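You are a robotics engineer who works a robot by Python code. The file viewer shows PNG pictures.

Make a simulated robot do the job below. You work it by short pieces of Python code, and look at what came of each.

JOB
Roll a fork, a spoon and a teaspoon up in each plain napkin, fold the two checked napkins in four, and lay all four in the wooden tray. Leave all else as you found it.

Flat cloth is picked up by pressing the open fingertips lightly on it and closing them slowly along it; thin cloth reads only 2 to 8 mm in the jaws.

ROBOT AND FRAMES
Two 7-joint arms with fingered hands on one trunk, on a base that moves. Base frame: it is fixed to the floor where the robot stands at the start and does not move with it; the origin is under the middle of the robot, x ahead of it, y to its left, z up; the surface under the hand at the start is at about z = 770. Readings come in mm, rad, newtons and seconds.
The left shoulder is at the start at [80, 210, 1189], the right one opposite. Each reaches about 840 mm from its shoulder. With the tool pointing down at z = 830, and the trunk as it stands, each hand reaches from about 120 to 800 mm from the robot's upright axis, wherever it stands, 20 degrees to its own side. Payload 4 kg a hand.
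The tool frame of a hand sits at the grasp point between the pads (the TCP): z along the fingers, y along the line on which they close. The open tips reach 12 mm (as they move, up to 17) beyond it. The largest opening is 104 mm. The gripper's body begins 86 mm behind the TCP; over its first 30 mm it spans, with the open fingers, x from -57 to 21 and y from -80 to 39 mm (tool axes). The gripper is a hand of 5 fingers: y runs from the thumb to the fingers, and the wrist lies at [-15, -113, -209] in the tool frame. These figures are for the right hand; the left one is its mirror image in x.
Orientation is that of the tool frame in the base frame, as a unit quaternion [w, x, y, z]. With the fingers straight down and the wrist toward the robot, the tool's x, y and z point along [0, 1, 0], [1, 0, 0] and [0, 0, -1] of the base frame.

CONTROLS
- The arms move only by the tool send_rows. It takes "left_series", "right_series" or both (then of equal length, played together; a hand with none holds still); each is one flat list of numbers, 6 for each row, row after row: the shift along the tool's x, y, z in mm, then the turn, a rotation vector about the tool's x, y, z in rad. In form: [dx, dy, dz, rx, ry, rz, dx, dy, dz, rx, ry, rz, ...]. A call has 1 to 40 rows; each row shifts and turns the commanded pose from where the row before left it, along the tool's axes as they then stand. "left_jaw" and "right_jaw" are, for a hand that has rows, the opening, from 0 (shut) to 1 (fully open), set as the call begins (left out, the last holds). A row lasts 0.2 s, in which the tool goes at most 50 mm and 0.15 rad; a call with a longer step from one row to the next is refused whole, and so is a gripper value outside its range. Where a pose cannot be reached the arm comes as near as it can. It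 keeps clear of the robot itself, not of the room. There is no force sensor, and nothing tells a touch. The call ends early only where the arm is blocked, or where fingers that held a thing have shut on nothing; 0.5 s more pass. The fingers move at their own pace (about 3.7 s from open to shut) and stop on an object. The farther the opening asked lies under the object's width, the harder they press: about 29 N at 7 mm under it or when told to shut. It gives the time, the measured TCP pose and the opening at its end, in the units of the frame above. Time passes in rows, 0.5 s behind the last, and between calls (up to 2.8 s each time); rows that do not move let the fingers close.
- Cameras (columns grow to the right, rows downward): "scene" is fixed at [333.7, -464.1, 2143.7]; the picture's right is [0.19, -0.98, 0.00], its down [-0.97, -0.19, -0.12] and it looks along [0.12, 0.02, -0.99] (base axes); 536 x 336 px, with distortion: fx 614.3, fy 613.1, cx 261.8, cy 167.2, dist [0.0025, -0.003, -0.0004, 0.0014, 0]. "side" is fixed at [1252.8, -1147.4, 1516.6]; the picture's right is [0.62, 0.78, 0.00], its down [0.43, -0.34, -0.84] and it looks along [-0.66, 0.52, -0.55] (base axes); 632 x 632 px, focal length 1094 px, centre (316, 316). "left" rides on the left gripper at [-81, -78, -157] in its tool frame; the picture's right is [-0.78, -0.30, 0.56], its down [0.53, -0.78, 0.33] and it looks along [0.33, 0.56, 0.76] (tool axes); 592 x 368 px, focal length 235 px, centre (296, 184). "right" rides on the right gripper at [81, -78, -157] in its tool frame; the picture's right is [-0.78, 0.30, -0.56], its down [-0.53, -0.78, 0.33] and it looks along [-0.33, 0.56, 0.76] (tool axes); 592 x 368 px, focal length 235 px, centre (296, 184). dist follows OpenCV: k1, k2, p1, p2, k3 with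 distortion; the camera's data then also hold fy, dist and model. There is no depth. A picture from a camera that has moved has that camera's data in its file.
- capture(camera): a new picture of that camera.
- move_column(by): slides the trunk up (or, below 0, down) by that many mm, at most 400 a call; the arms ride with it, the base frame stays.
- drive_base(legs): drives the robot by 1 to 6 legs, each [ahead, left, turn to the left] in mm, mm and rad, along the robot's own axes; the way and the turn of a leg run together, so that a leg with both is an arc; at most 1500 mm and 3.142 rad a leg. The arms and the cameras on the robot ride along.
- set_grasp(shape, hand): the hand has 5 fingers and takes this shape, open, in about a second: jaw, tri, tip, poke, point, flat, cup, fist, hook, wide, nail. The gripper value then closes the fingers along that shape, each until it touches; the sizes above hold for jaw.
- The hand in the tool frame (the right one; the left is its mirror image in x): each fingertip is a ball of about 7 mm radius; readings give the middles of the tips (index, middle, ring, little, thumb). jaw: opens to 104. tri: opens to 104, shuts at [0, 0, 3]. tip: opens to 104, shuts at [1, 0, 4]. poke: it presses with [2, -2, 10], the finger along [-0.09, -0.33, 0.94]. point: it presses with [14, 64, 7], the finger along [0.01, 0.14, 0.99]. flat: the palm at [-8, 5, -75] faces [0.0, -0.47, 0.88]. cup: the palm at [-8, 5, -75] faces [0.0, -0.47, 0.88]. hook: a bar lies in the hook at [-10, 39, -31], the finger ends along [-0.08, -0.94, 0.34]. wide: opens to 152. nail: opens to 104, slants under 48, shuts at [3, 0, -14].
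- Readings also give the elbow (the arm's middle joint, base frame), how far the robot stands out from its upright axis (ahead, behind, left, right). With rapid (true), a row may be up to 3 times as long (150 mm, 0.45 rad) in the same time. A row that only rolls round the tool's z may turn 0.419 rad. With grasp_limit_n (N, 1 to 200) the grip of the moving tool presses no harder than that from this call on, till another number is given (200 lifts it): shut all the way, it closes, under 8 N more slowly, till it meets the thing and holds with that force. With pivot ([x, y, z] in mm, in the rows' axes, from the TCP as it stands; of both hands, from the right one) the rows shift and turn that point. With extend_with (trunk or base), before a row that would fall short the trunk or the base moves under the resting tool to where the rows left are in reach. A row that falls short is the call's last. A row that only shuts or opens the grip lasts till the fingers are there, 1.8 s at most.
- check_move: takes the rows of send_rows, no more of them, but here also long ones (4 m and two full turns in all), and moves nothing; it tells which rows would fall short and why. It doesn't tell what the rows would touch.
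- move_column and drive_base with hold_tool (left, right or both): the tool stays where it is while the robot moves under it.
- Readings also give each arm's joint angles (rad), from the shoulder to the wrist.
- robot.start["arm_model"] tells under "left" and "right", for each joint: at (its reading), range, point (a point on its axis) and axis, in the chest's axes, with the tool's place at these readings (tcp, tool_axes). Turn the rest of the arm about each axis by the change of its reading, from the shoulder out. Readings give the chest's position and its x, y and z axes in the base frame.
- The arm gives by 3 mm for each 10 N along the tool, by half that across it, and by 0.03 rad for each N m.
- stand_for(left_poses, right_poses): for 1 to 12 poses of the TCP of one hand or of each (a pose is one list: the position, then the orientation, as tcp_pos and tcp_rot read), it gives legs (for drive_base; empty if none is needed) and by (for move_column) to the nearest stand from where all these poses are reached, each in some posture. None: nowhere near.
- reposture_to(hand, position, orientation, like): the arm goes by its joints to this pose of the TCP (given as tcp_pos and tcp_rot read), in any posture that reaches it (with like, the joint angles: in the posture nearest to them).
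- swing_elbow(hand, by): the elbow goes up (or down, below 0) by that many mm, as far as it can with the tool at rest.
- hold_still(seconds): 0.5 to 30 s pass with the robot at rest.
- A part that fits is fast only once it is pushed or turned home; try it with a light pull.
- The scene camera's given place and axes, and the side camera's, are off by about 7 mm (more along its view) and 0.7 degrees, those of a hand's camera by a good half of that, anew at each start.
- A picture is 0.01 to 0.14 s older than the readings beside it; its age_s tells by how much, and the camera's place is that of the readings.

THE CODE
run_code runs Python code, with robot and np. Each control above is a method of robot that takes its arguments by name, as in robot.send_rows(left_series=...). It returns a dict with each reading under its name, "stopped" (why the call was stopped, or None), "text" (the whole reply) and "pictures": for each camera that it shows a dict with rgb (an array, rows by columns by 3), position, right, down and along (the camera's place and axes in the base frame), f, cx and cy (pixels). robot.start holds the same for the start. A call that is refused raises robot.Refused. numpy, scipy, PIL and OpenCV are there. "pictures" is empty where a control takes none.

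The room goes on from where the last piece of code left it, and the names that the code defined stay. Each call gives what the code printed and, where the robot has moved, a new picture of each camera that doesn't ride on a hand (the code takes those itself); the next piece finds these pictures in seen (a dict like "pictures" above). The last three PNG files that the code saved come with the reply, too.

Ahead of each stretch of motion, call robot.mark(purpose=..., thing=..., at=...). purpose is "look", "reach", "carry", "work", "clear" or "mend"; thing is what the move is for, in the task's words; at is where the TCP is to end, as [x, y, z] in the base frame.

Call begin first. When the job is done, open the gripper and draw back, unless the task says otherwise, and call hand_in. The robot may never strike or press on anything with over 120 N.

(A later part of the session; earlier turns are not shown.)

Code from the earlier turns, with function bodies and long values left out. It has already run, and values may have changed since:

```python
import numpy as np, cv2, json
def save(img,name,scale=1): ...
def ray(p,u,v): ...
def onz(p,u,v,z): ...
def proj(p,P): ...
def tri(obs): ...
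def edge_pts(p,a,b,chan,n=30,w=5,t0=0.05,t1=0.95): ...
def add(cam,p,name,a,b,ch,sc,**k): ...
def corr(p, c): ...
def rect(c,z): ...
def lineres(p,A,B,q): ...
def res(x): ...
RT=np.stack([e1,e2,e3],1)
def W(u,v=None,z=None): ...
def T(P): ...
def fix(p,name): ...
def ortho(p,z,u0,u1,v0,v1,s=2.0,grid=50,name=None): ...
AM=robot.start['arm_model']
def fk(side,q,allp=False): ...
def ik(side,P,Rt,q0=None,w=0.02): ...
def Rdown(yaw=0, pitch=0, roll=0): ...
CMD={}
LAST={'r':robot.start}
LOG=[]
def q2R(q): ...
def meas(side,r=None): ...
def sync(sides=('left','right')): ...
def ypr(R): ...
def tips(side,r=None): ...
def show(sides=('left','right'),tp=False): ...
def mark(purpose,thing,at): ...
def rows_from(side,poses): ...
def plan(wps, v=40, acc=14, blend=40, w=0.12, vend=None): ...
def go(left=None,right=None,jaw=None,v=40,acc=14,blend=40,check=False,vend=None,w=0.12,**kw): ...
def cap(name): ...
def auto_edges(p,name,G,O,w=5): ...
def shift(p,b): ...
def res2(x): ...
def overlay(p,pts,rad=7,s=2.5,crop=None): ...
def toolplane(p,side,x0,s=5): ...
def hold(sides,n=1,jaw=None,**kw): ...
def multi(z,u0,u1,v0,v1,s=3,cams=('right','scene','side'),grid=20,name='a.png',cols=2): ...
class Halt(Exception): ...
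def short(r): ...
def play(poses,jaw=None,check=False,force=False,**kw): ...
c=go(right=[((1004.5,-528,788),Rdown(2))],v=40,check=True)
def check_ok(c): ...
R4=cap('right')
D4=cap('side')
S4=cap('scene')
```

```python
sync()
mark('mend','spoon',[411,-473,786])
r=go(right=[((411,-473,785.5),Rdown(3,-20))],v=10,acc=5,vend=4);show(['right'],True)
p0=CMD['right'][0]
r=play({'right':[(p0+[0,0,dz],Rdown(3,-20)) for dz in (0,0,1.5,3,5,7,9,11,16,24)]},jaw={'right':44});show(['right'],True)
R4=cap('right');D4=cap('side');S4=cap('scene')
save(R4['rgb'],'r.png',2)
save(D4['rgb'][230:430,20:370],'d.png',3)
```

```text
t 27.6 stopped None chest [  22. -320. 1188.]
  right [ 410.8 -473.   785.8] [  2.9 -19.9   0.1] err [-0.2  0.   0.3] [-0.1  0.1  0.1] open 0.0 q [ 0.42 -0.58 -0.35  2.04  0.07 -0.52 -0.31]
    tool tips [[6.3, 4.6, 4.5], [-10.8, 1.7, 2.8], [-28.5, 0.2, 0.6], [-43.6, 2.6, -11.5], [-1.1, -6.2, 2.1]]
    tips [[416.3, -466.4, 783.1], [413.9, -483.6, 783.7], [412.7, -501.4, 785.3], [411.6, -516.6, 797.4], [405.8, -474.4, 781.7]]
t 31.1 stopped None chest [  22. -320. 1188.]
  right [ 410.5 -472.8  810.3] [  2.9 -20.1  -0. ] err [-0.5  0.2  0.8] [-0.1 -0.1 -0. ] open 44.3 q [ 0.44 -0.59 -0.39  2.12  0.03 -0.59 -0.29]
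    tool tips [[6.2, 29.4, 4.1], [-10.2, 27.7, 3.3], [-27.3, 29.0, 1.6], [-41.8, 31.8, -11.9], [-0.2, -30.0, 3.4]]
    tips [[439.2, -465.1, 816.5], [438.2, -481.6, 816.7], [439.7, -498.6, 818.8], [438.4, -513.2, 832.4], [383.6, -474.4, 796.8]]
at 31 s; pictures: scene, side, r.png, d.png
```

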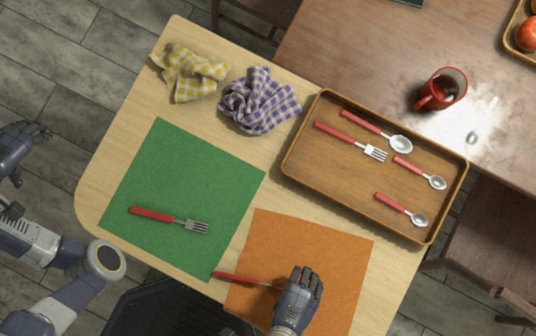

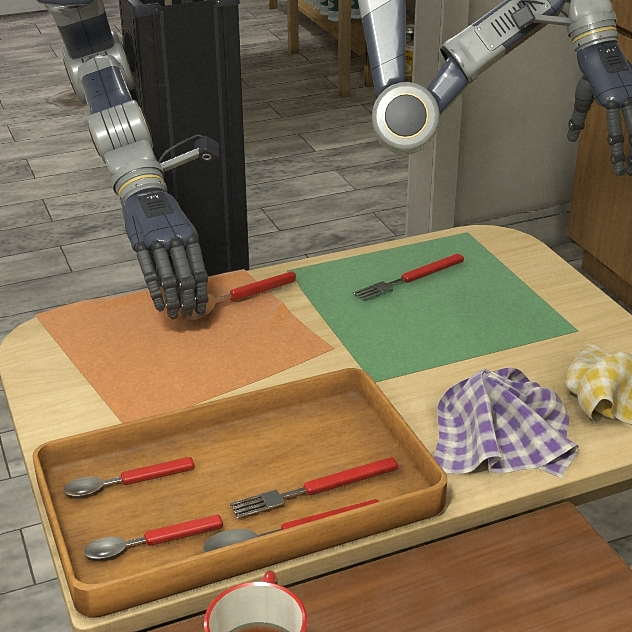

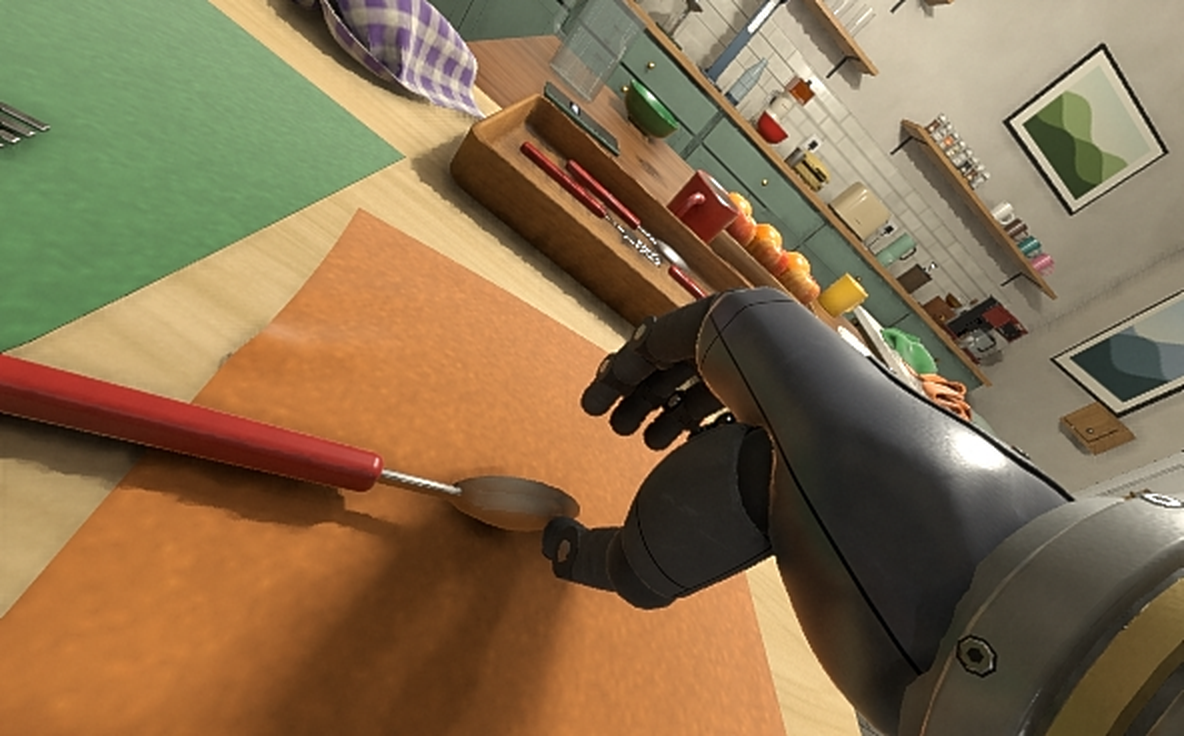

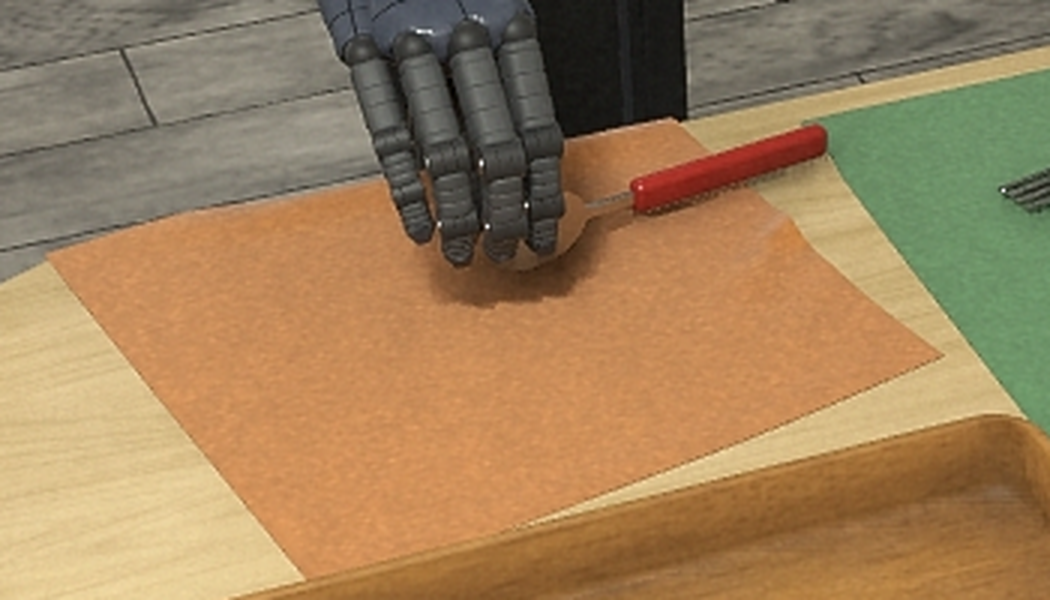

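```python
ortho(S4,780,250,650,-720,-250,2.5,name='b.png')
save(np.clip(255*(R4['rgb'][200:310,170:350]/255.)**.7,0,255).astype(np.uint8),'r.png',7)
def pp(u,v,s,ox=0,oy=0): return (u+.5)/s-.5+ox,(v+.5)/s-.5+oy
for nm,a,b in [('neck@handle',pp(381,473,2),pp(634,194,3,20,230)),('neck@bowl',pp(457,491,2),pp(584,207,3,20,230))]:
    X,e=tri([(R4,*a),(D4,*b)]);print(nm,T(X).round(1),e)
for a in [(942,355),(48,256),(672,118)]: print(T(onz(D4,*pp(*a,3,20,230),771)).round(0))
```

```text
neck@handle [ 376.9 -406.2  786.5] [0.8, 0.8]
neck@bowl [ 383.3 -430.9  789.7] [1.2, 1.2]
[ 519. -323.  771.]
[ 304. -643.  771.]
[ 297. -361.  771.]
at 31 s; pictures: b.png, r.png
```

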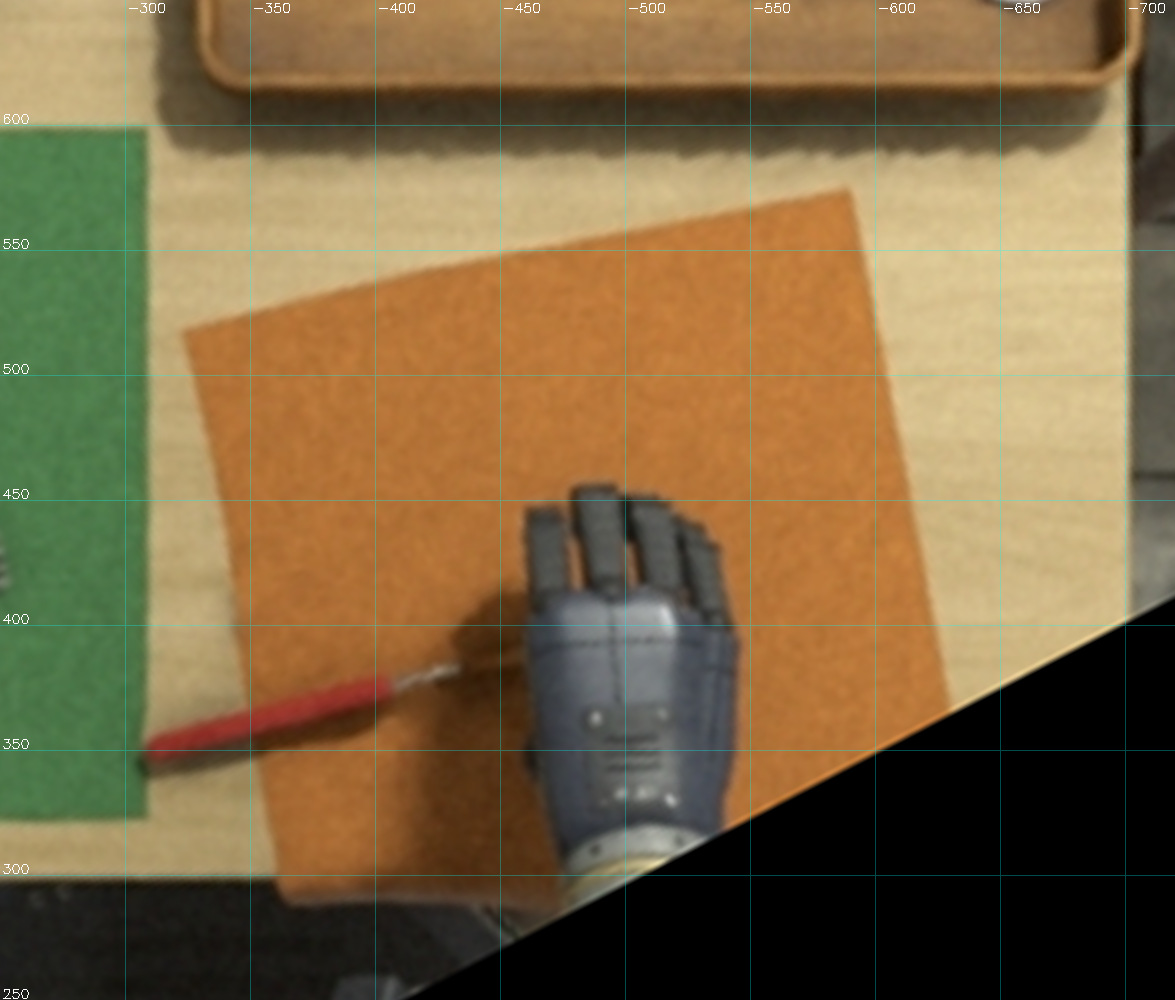

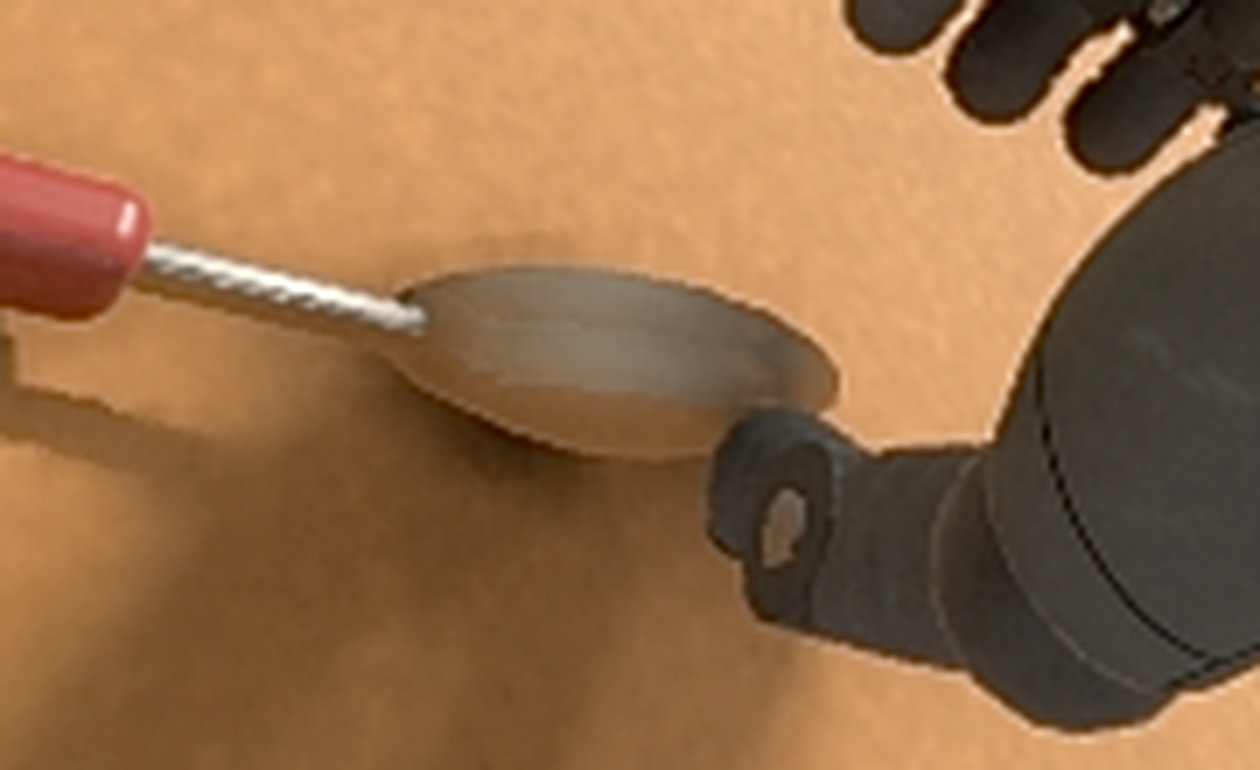

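```python
sync()
mark('mend','spoon',[358,-380,812])
r=go(right=[((396,-462,809),Rdown(10,0)),((360,-462,808),Rdown(12,0))],v=10,acc=6,blend=10,w=0.1);sync()
r=go(right=[((360,-450,822),Rdown(12,0)),((358,-382,818),Rdown(11))],jaw={'right':30},v=25,acc=10,blend=20);show(['right'],True)
multi(781,290,430,-520,-280,3.5,cols=1)
```

```text
t 34.8 stopped None chest [  22. -320. 1188.]
  right [ 357.7 -381.3  818.1] [11.3  0.2  0.1] err [-0.3  0.7  0.1] [0.3 0.2 0.1] open 31.6 q [ 0.44 -0.4  -0.85  2.17 -0.36 -1.24  0.08]
    tool tips [[6.0, 22.0, 3.8], [-11.2, 22.3, 4.3], [-27.9, 23.1, 1.3], [-41.0, 25.9, -11.9], [-0.3, -22.8, 2.8]]
    tips [[378.1, -371.1, 814.2], [381.7, -387.9, 813.7], [385.8, -404.1, 816.7], [391.2, -416.4, 829.8], [335.4, -386.0, 815.4]]
at 35 s; pictures: scene, side, a.png
```

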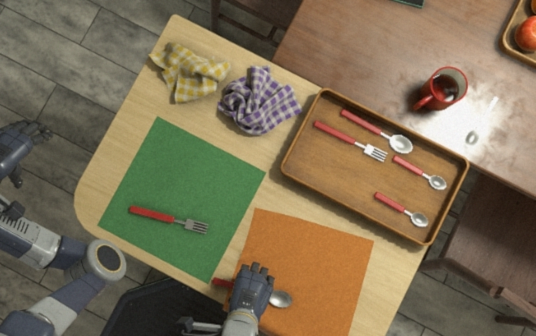

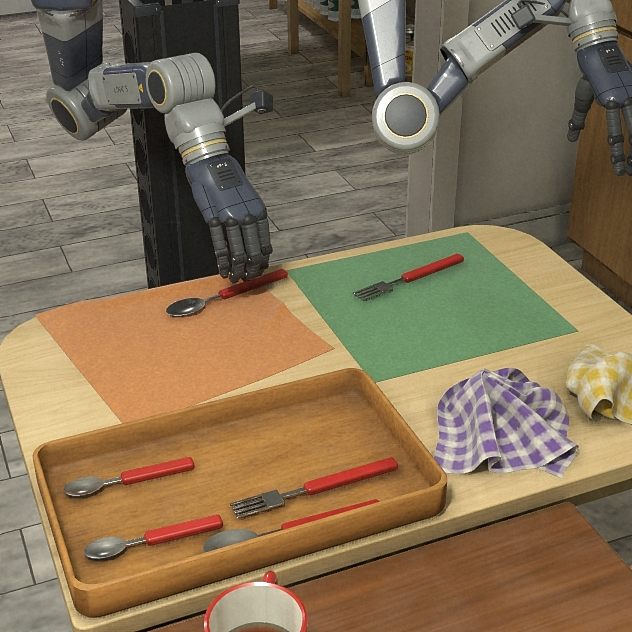

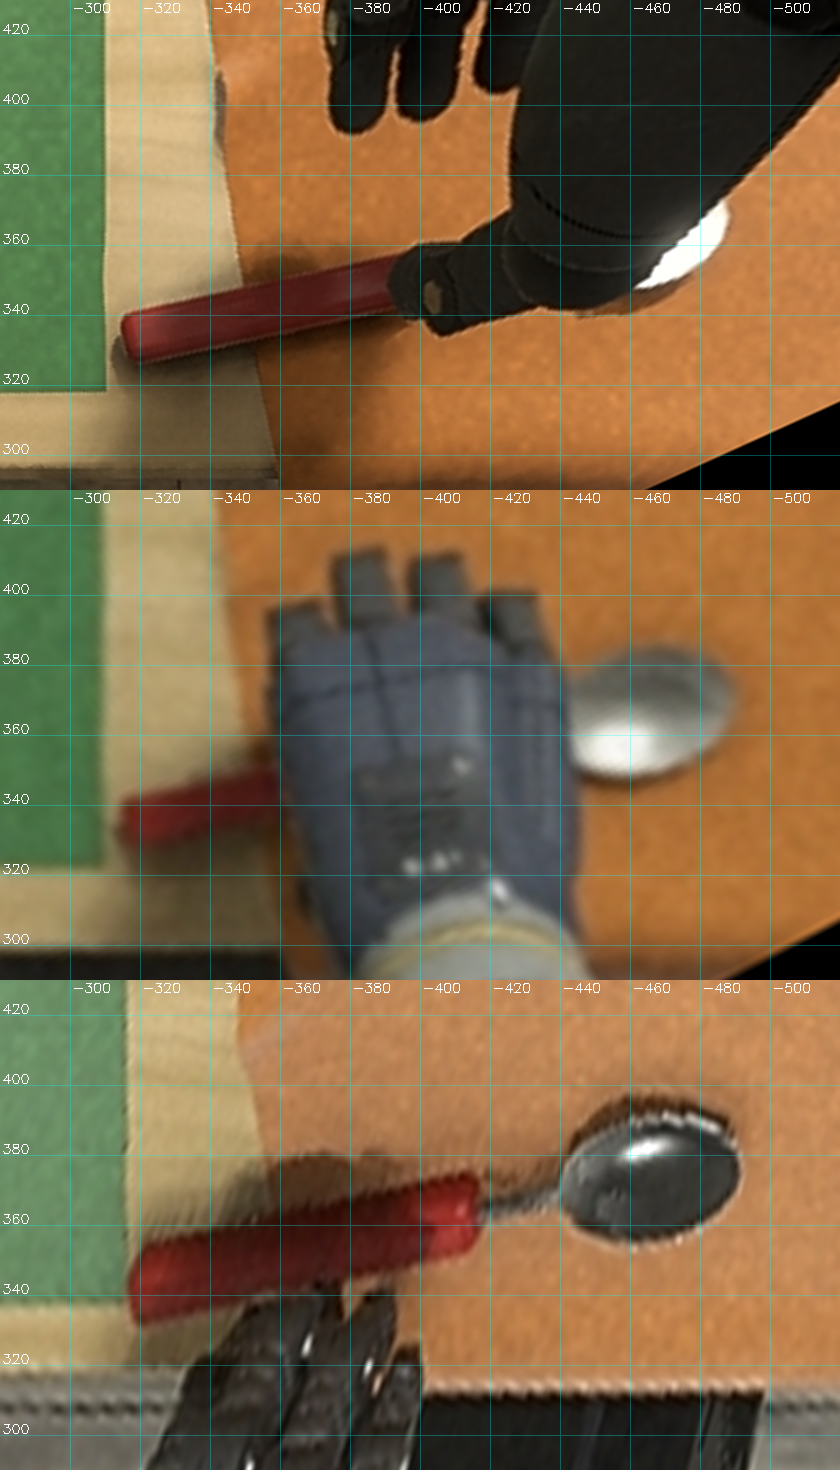

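```python
sync()
mark('mend','spoon',[350,-387,783.3])
r=go(right=[((350,-387,783.3),Rdown(12.5,-3))],v=15,acc=8,vend=4);show(['right'],True)
r=hold(['right'],1,jaw={'right':8},grasp_limit_n=10);show(['right'],True)
def near(side='right',name='r.png',s=5):
    p=cap(side);c=(200,140,400,320) if side=='right' else (192,140,392,320)
    im=np.clip(255*(p['rgb'][c[1]:c[3],c[0]:c[2]]/255.)**.7,0,255).astype(np.uint8)
    if name: save(im,name,s)
    return im
near();
```

```text
t 36.0 stopped None chest [  22. -320. 1188.]
  right [ 350.3 -387.2  783.5] [12.2 -2.8  0.1] err [ 0.3 -0.2  0.2] [-0.3  0.2  0.1] open 31.6 q [ 0.36 -0.54 -0.66  2.11 -0.32 -0.97 -0.  ]
    tool tips [[6.0, 22.0, 3.8], [-11.2, 22.3, 4.3], [-27.9, 23.1, 1.3], [-41.0, 25.9, -11.9], [-0.3, -22.8, 2.8]]
    tips [[370.6, -376.6, 780.8], [374.6, -393.4, 780.3], [378.8, -409.6, 783.3], [383.7, -421.9, 796.6], [328.2, -392.3, 779.6]]
t 37.5 stopped None chest [  22. -320. 1188.]
  right [ 350.6 -387.2  783.6] [12.2 -3.1  0.1] err [ 0.6 -0.2  0.3] [-0.3 -0.1  0.1] open 8.6 q [ 0.36 -0.55 -0.66  2.12 -0.32 -0.96 -0.  ]
    tool tips [[5.6, 12.1, 3.1], [-11.1, 10.4, 4.8], [-27.5, 8.0, 1.2], [-42.2, 7.5, -11.5], [1.6, -14.3, 2.5]]
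    tips [[361.4, -379.1, 781.2], [363.3, -395.8, 779.3], [364.3, -412.4, 782.8], [366.2, -427.0, 795.4], [336.4, -388.6, 780.3]]
at 38 s; pictures: scene, side, r.png
```

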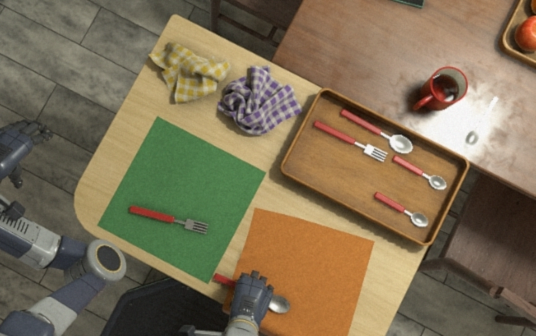

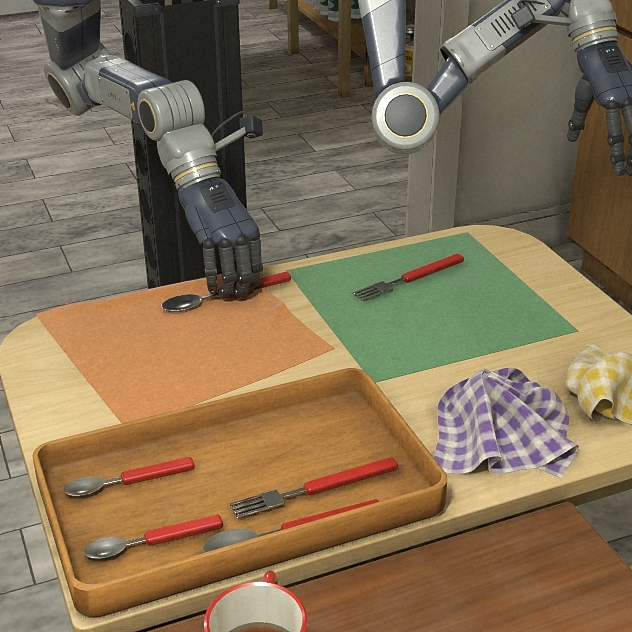

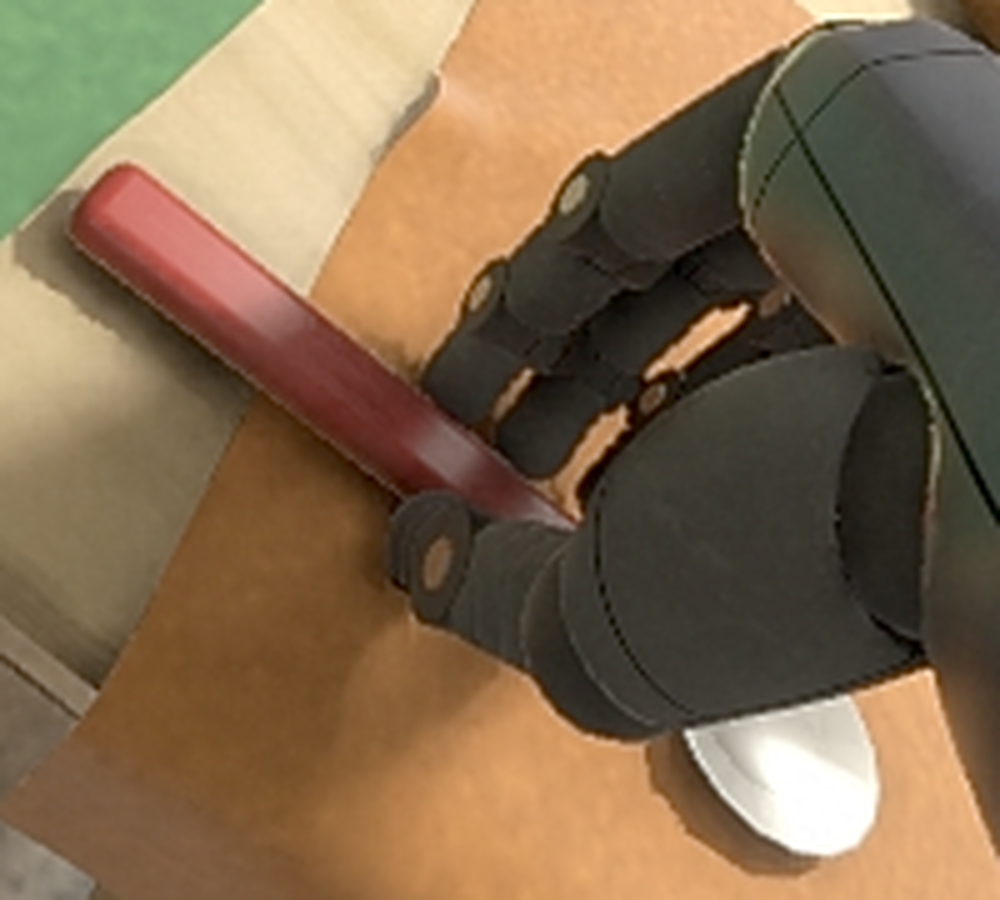

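```python
sync()
mark('carry','spoon',[362,-472,783.5])
r=go(right=[((351,-388,825),Rdown(13,-3)),((362.5,-472,825),Rdown(17,-3)),((362.5,-472,800),Rdown(17,-3))],v=22,acc=8,blend=20);show(['right'],True)
multi(795,300,430,-620,-360,3.5,cols=1)
```

```text
t 39.9 stopped None chest [  22. -320. 1188.]
  right [ 363.1 -472.2  799.6] [16.9 -3.  -0.3] err [ 0.6 -0.2 -0.4] [-0.1  0.  -0.3] open 8.3 q [ 0.39 -0.47 -0.3   2.2   0.17 -1.12 -0.48]
    tool tips [[5.6, 12.1, 3.1], [-10.5, 11.6, 5.1], [-27.1, 7.5, 1.3], [-42.6, 6.7, -11.7], [1.3, -16.0, 2.4]]
    tips [[373.2, -463.3, 797.1], [377.5, -478.8, 795.2], [378.2, -495.9, 798.8], [381.3, -511.1, 811.8], [347.6, -475.6, 796.4]]
at 40 s; pictures: scene, side, a.png
```

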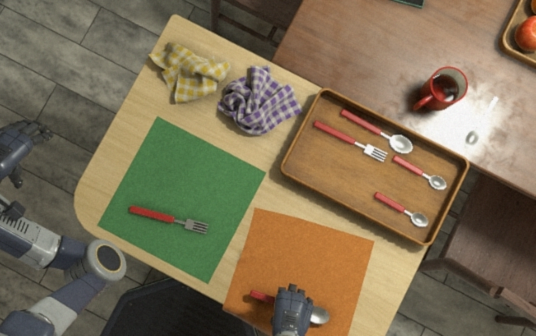

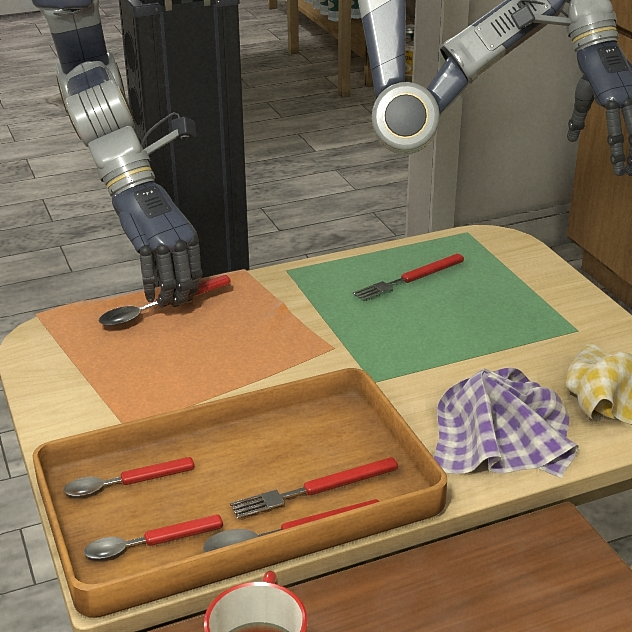

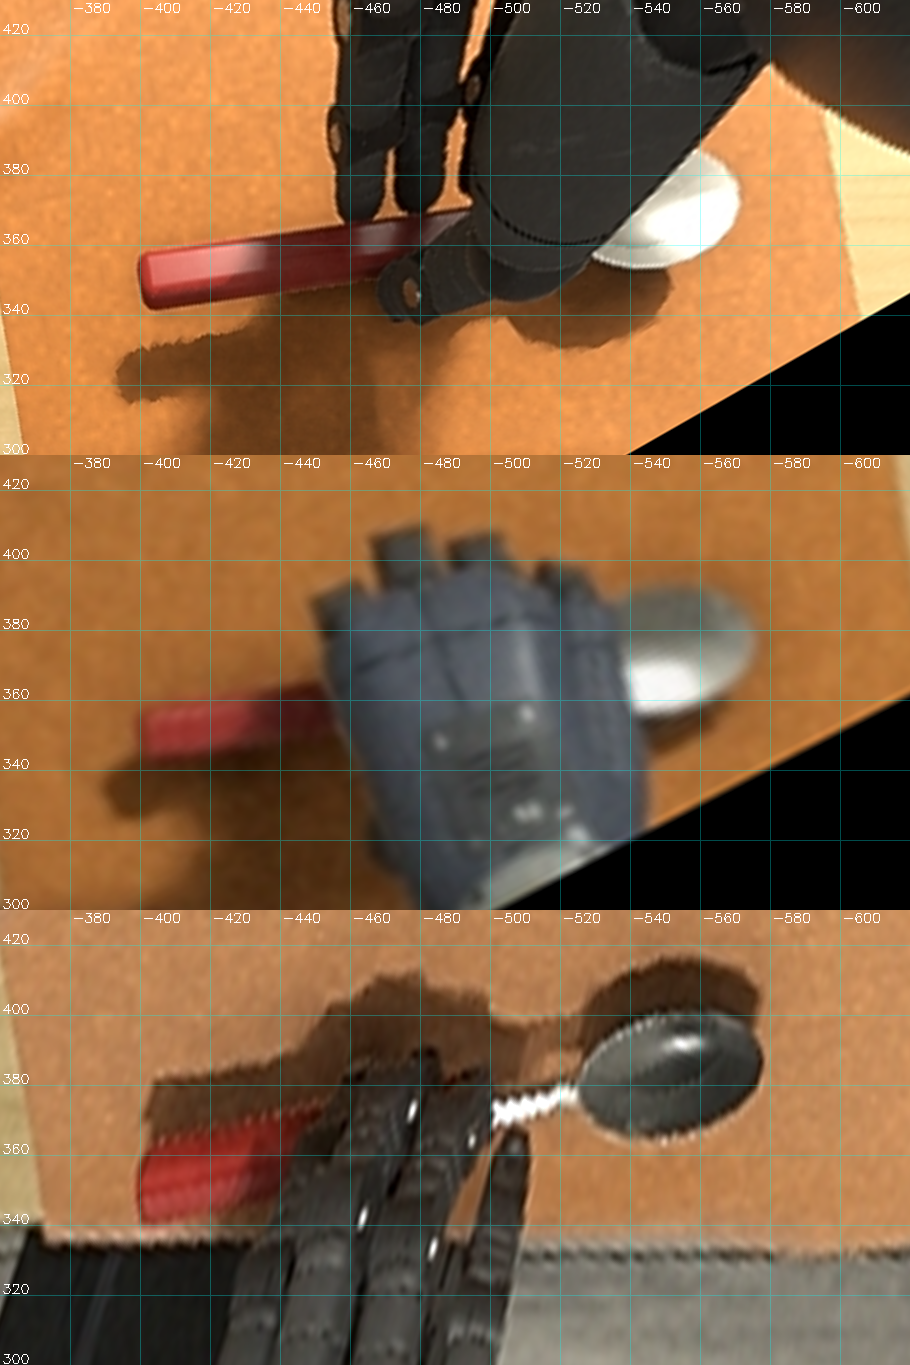

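```python
sync()
r=go(right=[((362.5,-472,783.8),Rdown(19.3,-3))],v=8,acc=5,vend=3);show(['right'])
mark('clear','spoon',[362,-472,815])
r=hold(['right'],1,jaw={'right':26});sync()
mark('mend','orange napkin',[470,-390,783])
r=go(right=[((362.5,-472,822),Rdown(17,-2)),((470,-388,822),Rdown(11,-1)),((470,-388,790),Rdown(11,-1))],jaw={'right':60},v=25,acc=10,blend=25,vend=6);show(['right'],True)
sync()
r=go(right=[((470,-388,781),Rdown(11,-1))],v=4,acc=3,vend=2);show(['right'],True)
ortho(cap('scene'),776,250,650,-720,-250,2,name='b.png');
```

```text
t 41.2 stopped None chest [  22. -320. 1188.]
  right [ 362.3 -472.1  784.4] [19.4 -3.   0.2] err [-0.2 -0.1  0.6] [0.1 0.  0.2] open 8.0 q [ 0.38 -0.47 -0.25  2.15  0.24 -1.09 -0.56]
t 45.0 stopped None chest [  22. -320. 1188.]
  right [ 469.8 -388.2  789.8] [11.1 -0.8  0. ] err [-0.2 -0.2 -0.2] [0.1 0.2 0. ] open 59.2 q [ 0.25  0.06 -0.66  1.83 -0.11 -1.23  0.24]
    tool tips [[6.3, 37.5, 4.3], [-10.9, 36.1, 4.4], [-28.0, 36.5, 0.7], [-42.0, 40.8, -12.2], [0.2, -38.4, 2.4]]
    tips [[505.4, -374.7, 786.0], [507.4, -391.9, 785.9], [511.0, -408.6, 789.6], [517.7, -421.6, 802.5], [432.1, -395.4, 786.9]]
t 45.9 stopped None chest [  22. -320. 1188.]
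  right [ 469.7 -387.9  782.5] [11.1 -0.9 -0. ] err [-0.3  0.1  1.5] [0.1 0.1 0. ] open 59.3 q [ 0.25  0.05 -0.65  1.81 -0.12 -1.2   0.23]
    tool tips [[6.3, 37.5, 4.3], [-10.9, 36.1, 4.4], [-28.0, 36.5, 0.7], [-42.0, 40.8, -12.2], [0.2, -38.4, 2.4]]
    tips [[505.3, -374.5, 778.8], [507.3, -391.6, 778.7], [510.9, -408.3, 782.4], [517.6, -421.3, 795.4], [432.0, -395.1, 779.5]]
at 46 s; pictures: scene, side, b.png
```

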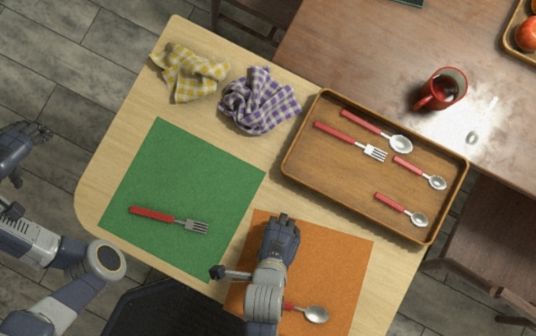

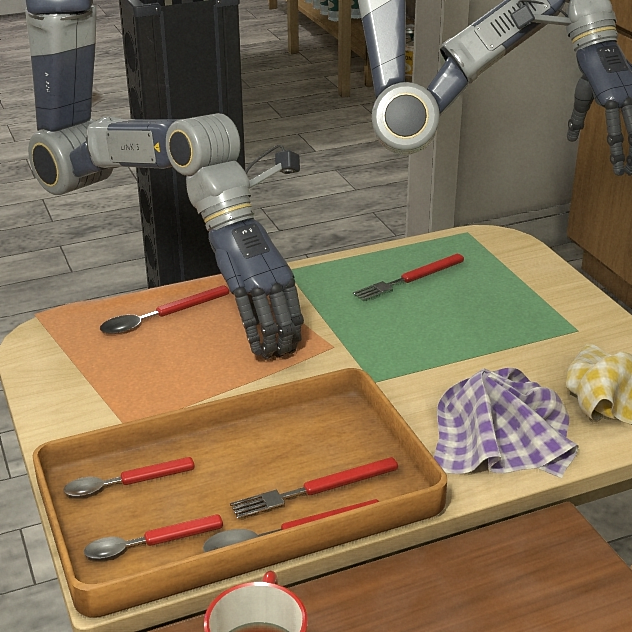

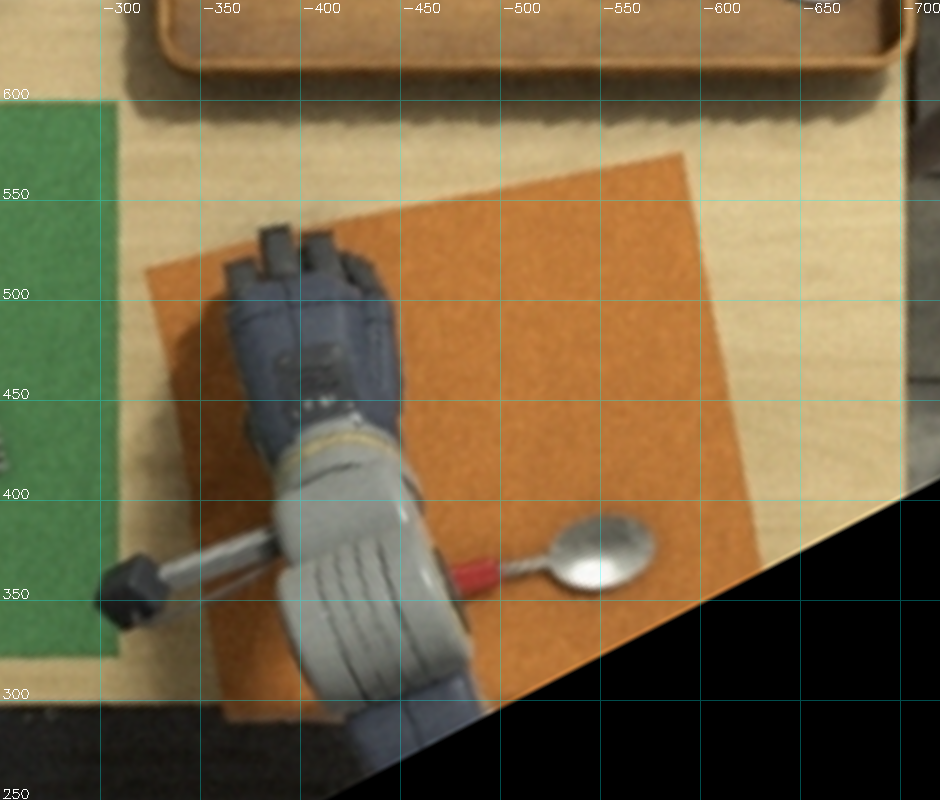

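```python
mark('mend','orange napkin',[520,-405,781])
r=go(right=[((470,-388,780),Rdown(11,-1)),((521,-405,780),Rdown(0,-1))],v=10,acc=3,blend=1,vend=4);show(['right'],True)
ortho(cap('scene'),776,250,650,-720,-250,2,name='b.png');
```

```text
t 48.0 stopped None chest [  22. -320. 1189.]
  right [ 520.3 -404.7  782.4] [ 0.1 -0.8 -0. ] err [-0.7  0.3  2.4] [ 0.1  0.2 -0. ] open 58.6 q [ 0.24  0.23 -0.68  1.66 -0.15 -1.25  0.49]
    tool tips [[6.3, 37.5, 4.3], [-10.9, 36.1, 4.4], [-28.0, 36.5, 0.7], [-42.0, 40.8, -12.2], [-0.9, -37.6, 3.0]]
    tips [[557.9, -398.3, 778.6], [556.5, -415.5, 778.5], [556.9, -432.6, 782.2], [561.0, -446.6, 795.2], [482.8, -405.7, 778.9]]
at 48 s; pictures: scene, side, b.png
```

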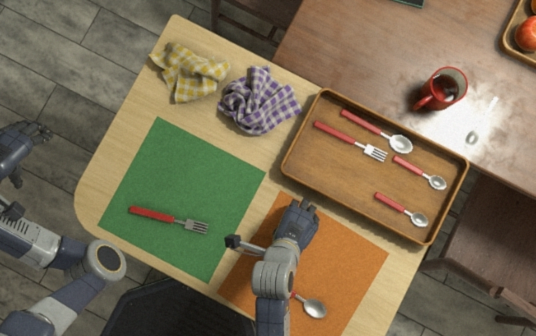

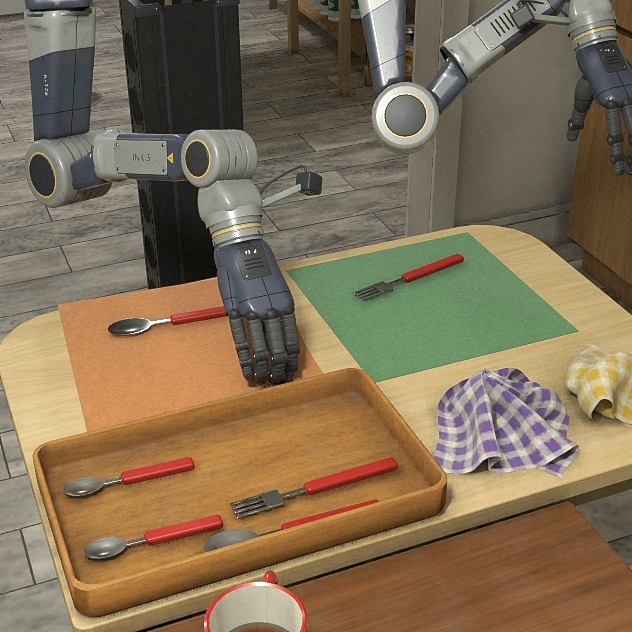

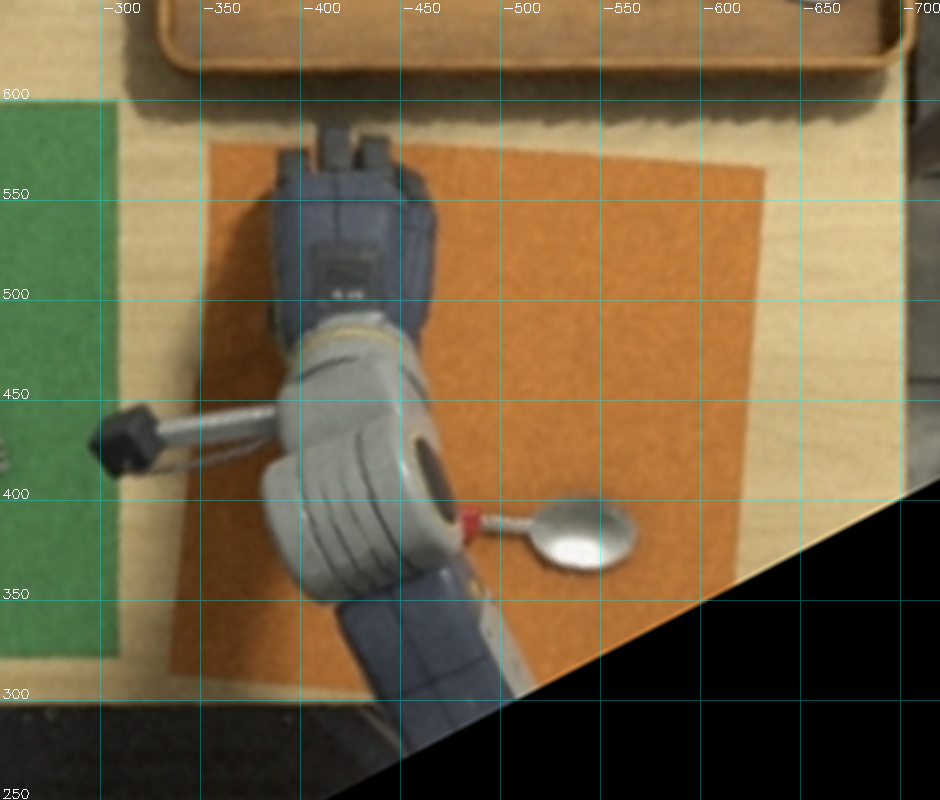

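```python
r=go(right=[((523,-398,780),Rdown(7,-1))],jaw={'right':73},v=3,acc=2,w=0.03);show(['right'],True)
ortho(cap('scene'),776,250,650,-720,-250,2,name='b.png');
# swivel family of the left arm
def chest():
    r=LAST['r'];return T(r['chest position']),RT.T@np.array(r['chest axes']).T
def family(side,P,R,n=40):
    c,A=chest();Pc=A.T@(np.array(P,float)-c);Rc=A.T@R;out=[];rg=np.array(AM[side]['range']);rs=np.random.RandomState(0)
    for i in range(n):
        q0=rs.uniform(rg[:,0]*.9,rg[:,1]*.9);q,ep,er=ik(side,Pc,Rc,q0,w=0.001)
        if ep<1 and er<.01: out.append((q,c+A@fk(side,q,True)[2][3]))
    return sorted(out,key=lambda a:a[1][1])
for q,e in family('left',*meas('left')): print(q.round(2),e.round(0))
```

```text
t 49.5 stopped None chest [  22. -320. 1189.]
  right [ 522.3 -398.4  782. ] [ 7.  -1.  -0.1] err [-0.7 -0.4  2. ] [ 0.   0.  -0.1] open 73.0 q [ 0.26  0.24 -0.68  1.65 -0.07 -1.2   0.35]
    tool tips [[6.0, 42.9, 3.9], [-10.7, 45.2, 4.3], [-27.8, 43.6, 1.3], [-41.9, 44.7, -13.7], [1.2, -47.6, 3.9]]
    tips [[564.2, -387.2, 778.8], [568.6, -403.5, 778.5], [569.0, -420.7, 781.5], [571.5, -434.6, 796.5], [475.0, -403.0, 777.3]]
[-0.07  1.18  1.62  1.92 -0.55 -1.8  -1.74] [ 374. -145. 1075.]
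[-0.06  0.93  1.44  1.92  2.83  1.91  1.64] [ 337. -140. 1008.]
[-0.06  0.93  1.44  1.92  2.83  1.91  1.64] [ 337. -140. 1008.]
[-0.05  0.9   1.41  1.92 -0.28 -1.92 -1.47] [ 331. -138. 1000.]
[-0.05  0.89  1.4   1.92 -0.26 -1.92 -1.46] [ 328. -138.  997.]
[ 0.04  0.66  1.16  1.92 -0.   -1.95 -1.2 ] [ 277. -117.  946.]
[0.03 1.66 1.96 1.92 2.21 1.47 1.04] [ 397. -114. 1223.]
[ 0.17  0.53  0.96  1.92  0.15 -1.94 -1.05] [242. -99. 924.]
[ 0.18  0.53  0.95  1.92  0.16 -1.94 -1.04] [240. -98. 923.]
[ 0.26  0.48  0.84  1.92  0.23 -1.93 -0.98] [225. -89. 916.]
[ 0.3   0.46  0.78  1.92  0.25 -1.92 -0.95] [218. -85. 913.]
[ 0.41  0.42  0.64  1.92  0.32 -1.9  -0.89] [202. -75. 908.]
[ 0.43  0.41  0.61  1.92  0.33 -1.9  -0.88] [199. -74. 907.]
[ 0.62  0.37  0.38  1.92 -2.73  1.87  2.35] [178. -60. 902.]
[ 0.66  0.37  0.33  1.92  0.43 -1.86 -0.78] [174. -57. 902.]
[ 0.79  0.36  0.18  1.92  0.47 -1.84 -0.74] [162. -49. 900.]
[ 0.81  0.36  0.15  1.92 -2.66  1.84  2.41] [160. -47. 900.]
[ 0.86  0.35  0.09  1.92  0.5  -1.83 -0.71] [155. -44. 900.]
[0.32 2.07 2.39 1.92 1.94 1.04 0.79] [ 346.  -37. 1344.]
[ 1.01  0.35 -0.08  1.92  0.55 -1.81 -0.67] [142. -35. 900.]
[ 1.03  0.36 -0.11  1.92  0.55 -1.8  -0.66] [140. -33. 900.]
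[ 1.14  0.36 -0.25  1.92  0.59 -1.78 -0.62] [130. -26. 901.]
[0.42 2.13 2.51 1.92 1.89 0.94 0.75] [ 327.  -17. 1362.]
[ 1.57  0.46 -0.78  1.92  0.75 -1.66 -0.47] [ 83.  12. 913.]
[ 1.84  0.67 -1.18  1.92 -2.21  1.47  2.84] [ 31.  61. 949.]
[-1.24 -0.8   1.82  1.92  1.01 -1.36 -0.23] [ 11.  85. 975.]
[-1.21 -0.9   1.73  1.92 -2.07  1.27  2.97] [ -3. 103. 999.]
[-1.21 -0.9   1.73  1.92 -2.07  1.27  2.97] [ -3. 103. 999.]
[-1.21 -0.9   1.73  1.92 -2.07  1.27  2.97] [ -3. 103. 999.]
[-1.19 -1.12  1.56  1.92  1.18 -1.07 -0.07] [ -21.  135. 1058.]
[ 1.47  2.13 -2.5   1.92 -2.1  -0.06 -2.2 ] [ 110.  139. 1360.]
[ 1.53  2.08 -2.42  1.92  2.66 -0.04 -0.72] [  94.  147. 1348.]
[ 1.73  1.87 -2.15  1.92 -1.57  0.3  -2.97] [  36.  169. 1288.]
at 49 s; pictures: scene, side, b.png
```

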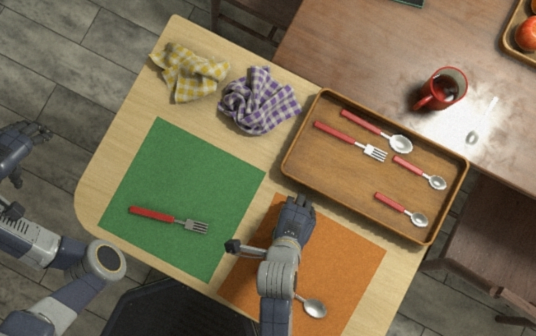

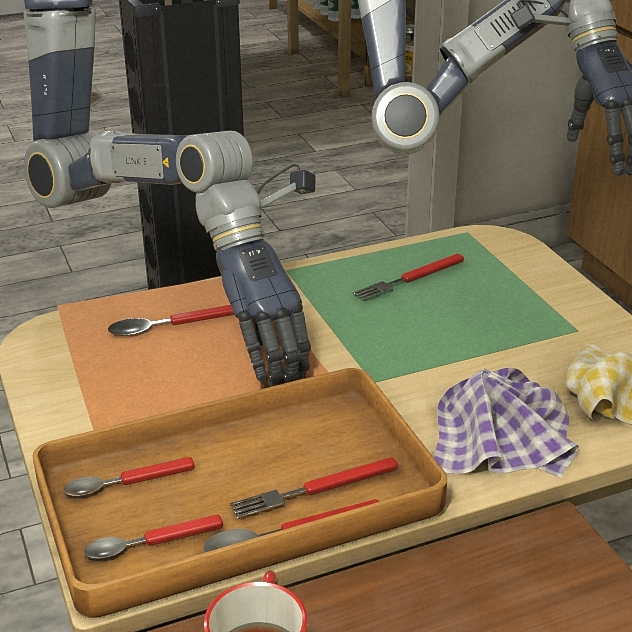

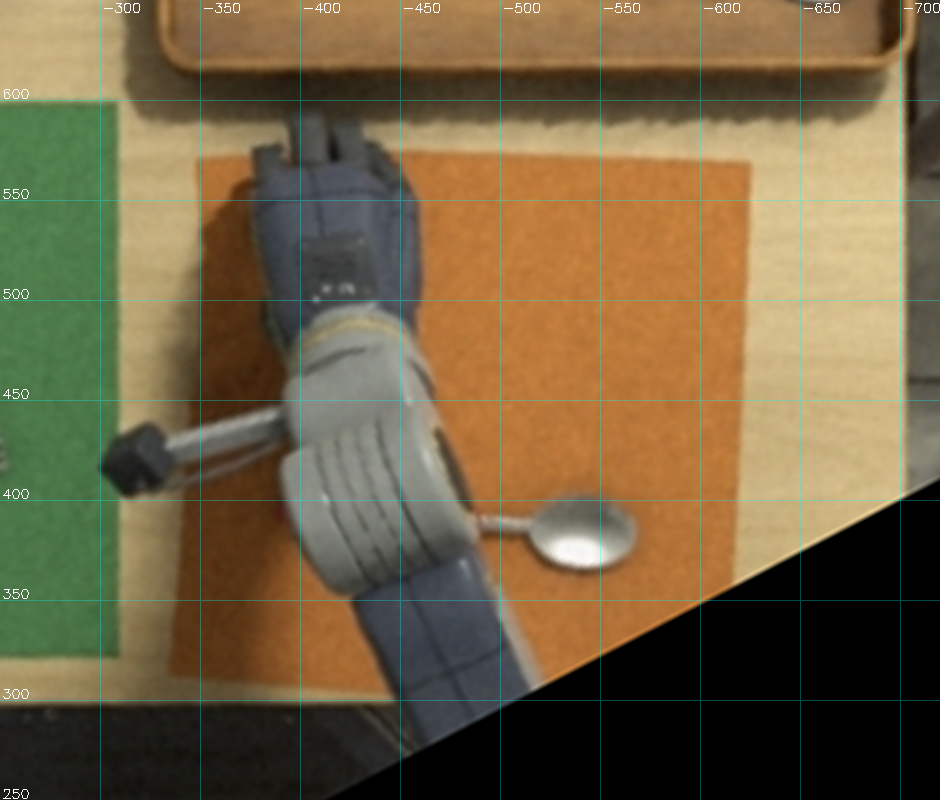

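```python
sync()
c=go(right=[((521,-398,835),Rdown(7,-1)),((404,-149,835),Rdown(13,-3)),((404,-149,783),Rdown(13,-3))],check=True)
c=go(right=[((521,-398,835),Rdown(7,-1)),((404,-149,835),Rdown(13,-3)),((404,-149,783),Rdown(13,-3))],left=[((380,130,895),None),((340,170,880),Rdown(-15)),((340,170,880),None)],check=True)
```

```text
right hand would fall short: row 11 (row 11: the arm would meet the other arm; short by 8.0 mm and 0.0 rad; the last pose is in reach with the trunk moved by -50.0 mm; with extend_with the robot looks for a place from which the rows are in reach)
right fingertips at the last pose, as now bent (base frame): [[390.0, -252.0, 780.0], [390.0, -269.0, 780.0], [389.0, -286.0, 783.0], [388.0, -300.0, 797.0], [300.0, -252.0, 776.0]]
every row is in reach
left fingertips at the last pose, as now bent (base frame): [[421.0, 33.0, 877.0], [431.0, 47.0, 876.0], [440.0, 61.0, 880.0], [446.0, 75.0, 899.0], [324.0, 99.0, 878.0]]
right fingertips at the last pose, as now bent (base frame): [[390.0, -252.0, 780.0], [390.0, -269.0, 780.0], [389.0, -286.0, 783.0], [388.0, -300.0, 797.0], [300.0, -252.0, 776.0]]
at 49 s; pictures: scene, side
```

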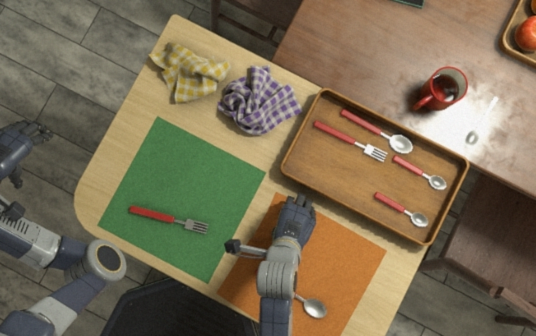

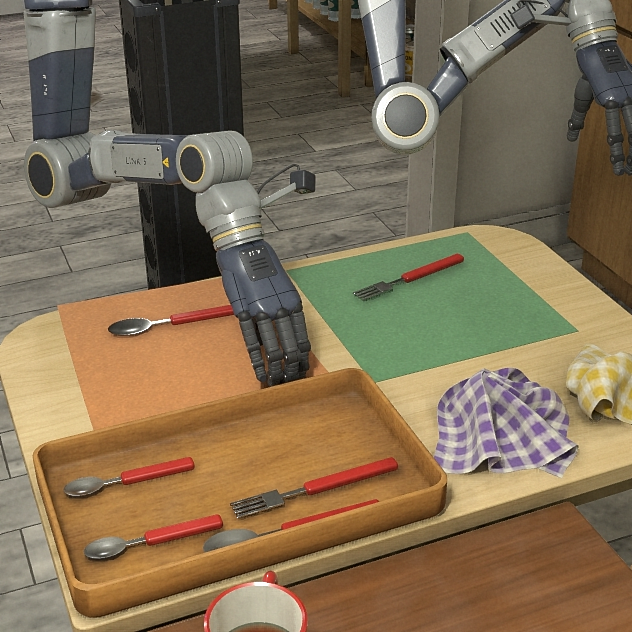

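```python
mark('mend','fork',[402,-148,812])
r=go(right=[((521,-398,835),Rdown(7,-1)),((402,-148,840),Rdown(13,-3)),((402,-148,812),Rdown(13,-3))],left=[((380,130,895),None),((340,170,880),Rdown(-15)),((340,170,880),None)],jaw={'right':30},vend=8);show()
multi(781,360,460,-280,-50,3.5,cams=('right','side'),cols=1)
ortho(cap('scene'),778,280,620,-680,-300,3,name='b.png',grid=20);
ortho(cap('side'),772,280,620,-680,-300,3,name='c.png',grid=20);
```

```text
t 52.3 stopped None chest [  22. -319. 1188.]
  left [340.1 170.2 879.1] [-15.4   0.    0. ] err [ 0.1  0.2 -0.9] [-0.4  0.   0. ] open 103.7 q [ 0.93  0.46  0.3   1.71  0.57 -2.01 -1.2 ]
  right [ 401.9 -146.8  810.2] [13.  -3.1  0.2] err [-0.1  1.2 -1.8] [ 0.  -0.1  0.2] open 29.2 q [-0.49  0.54 -0.86  1.46 -0.22 -1.49  1.1 ]
at 52 s; pictures: scene, side, a.png, b.png, c.png
```

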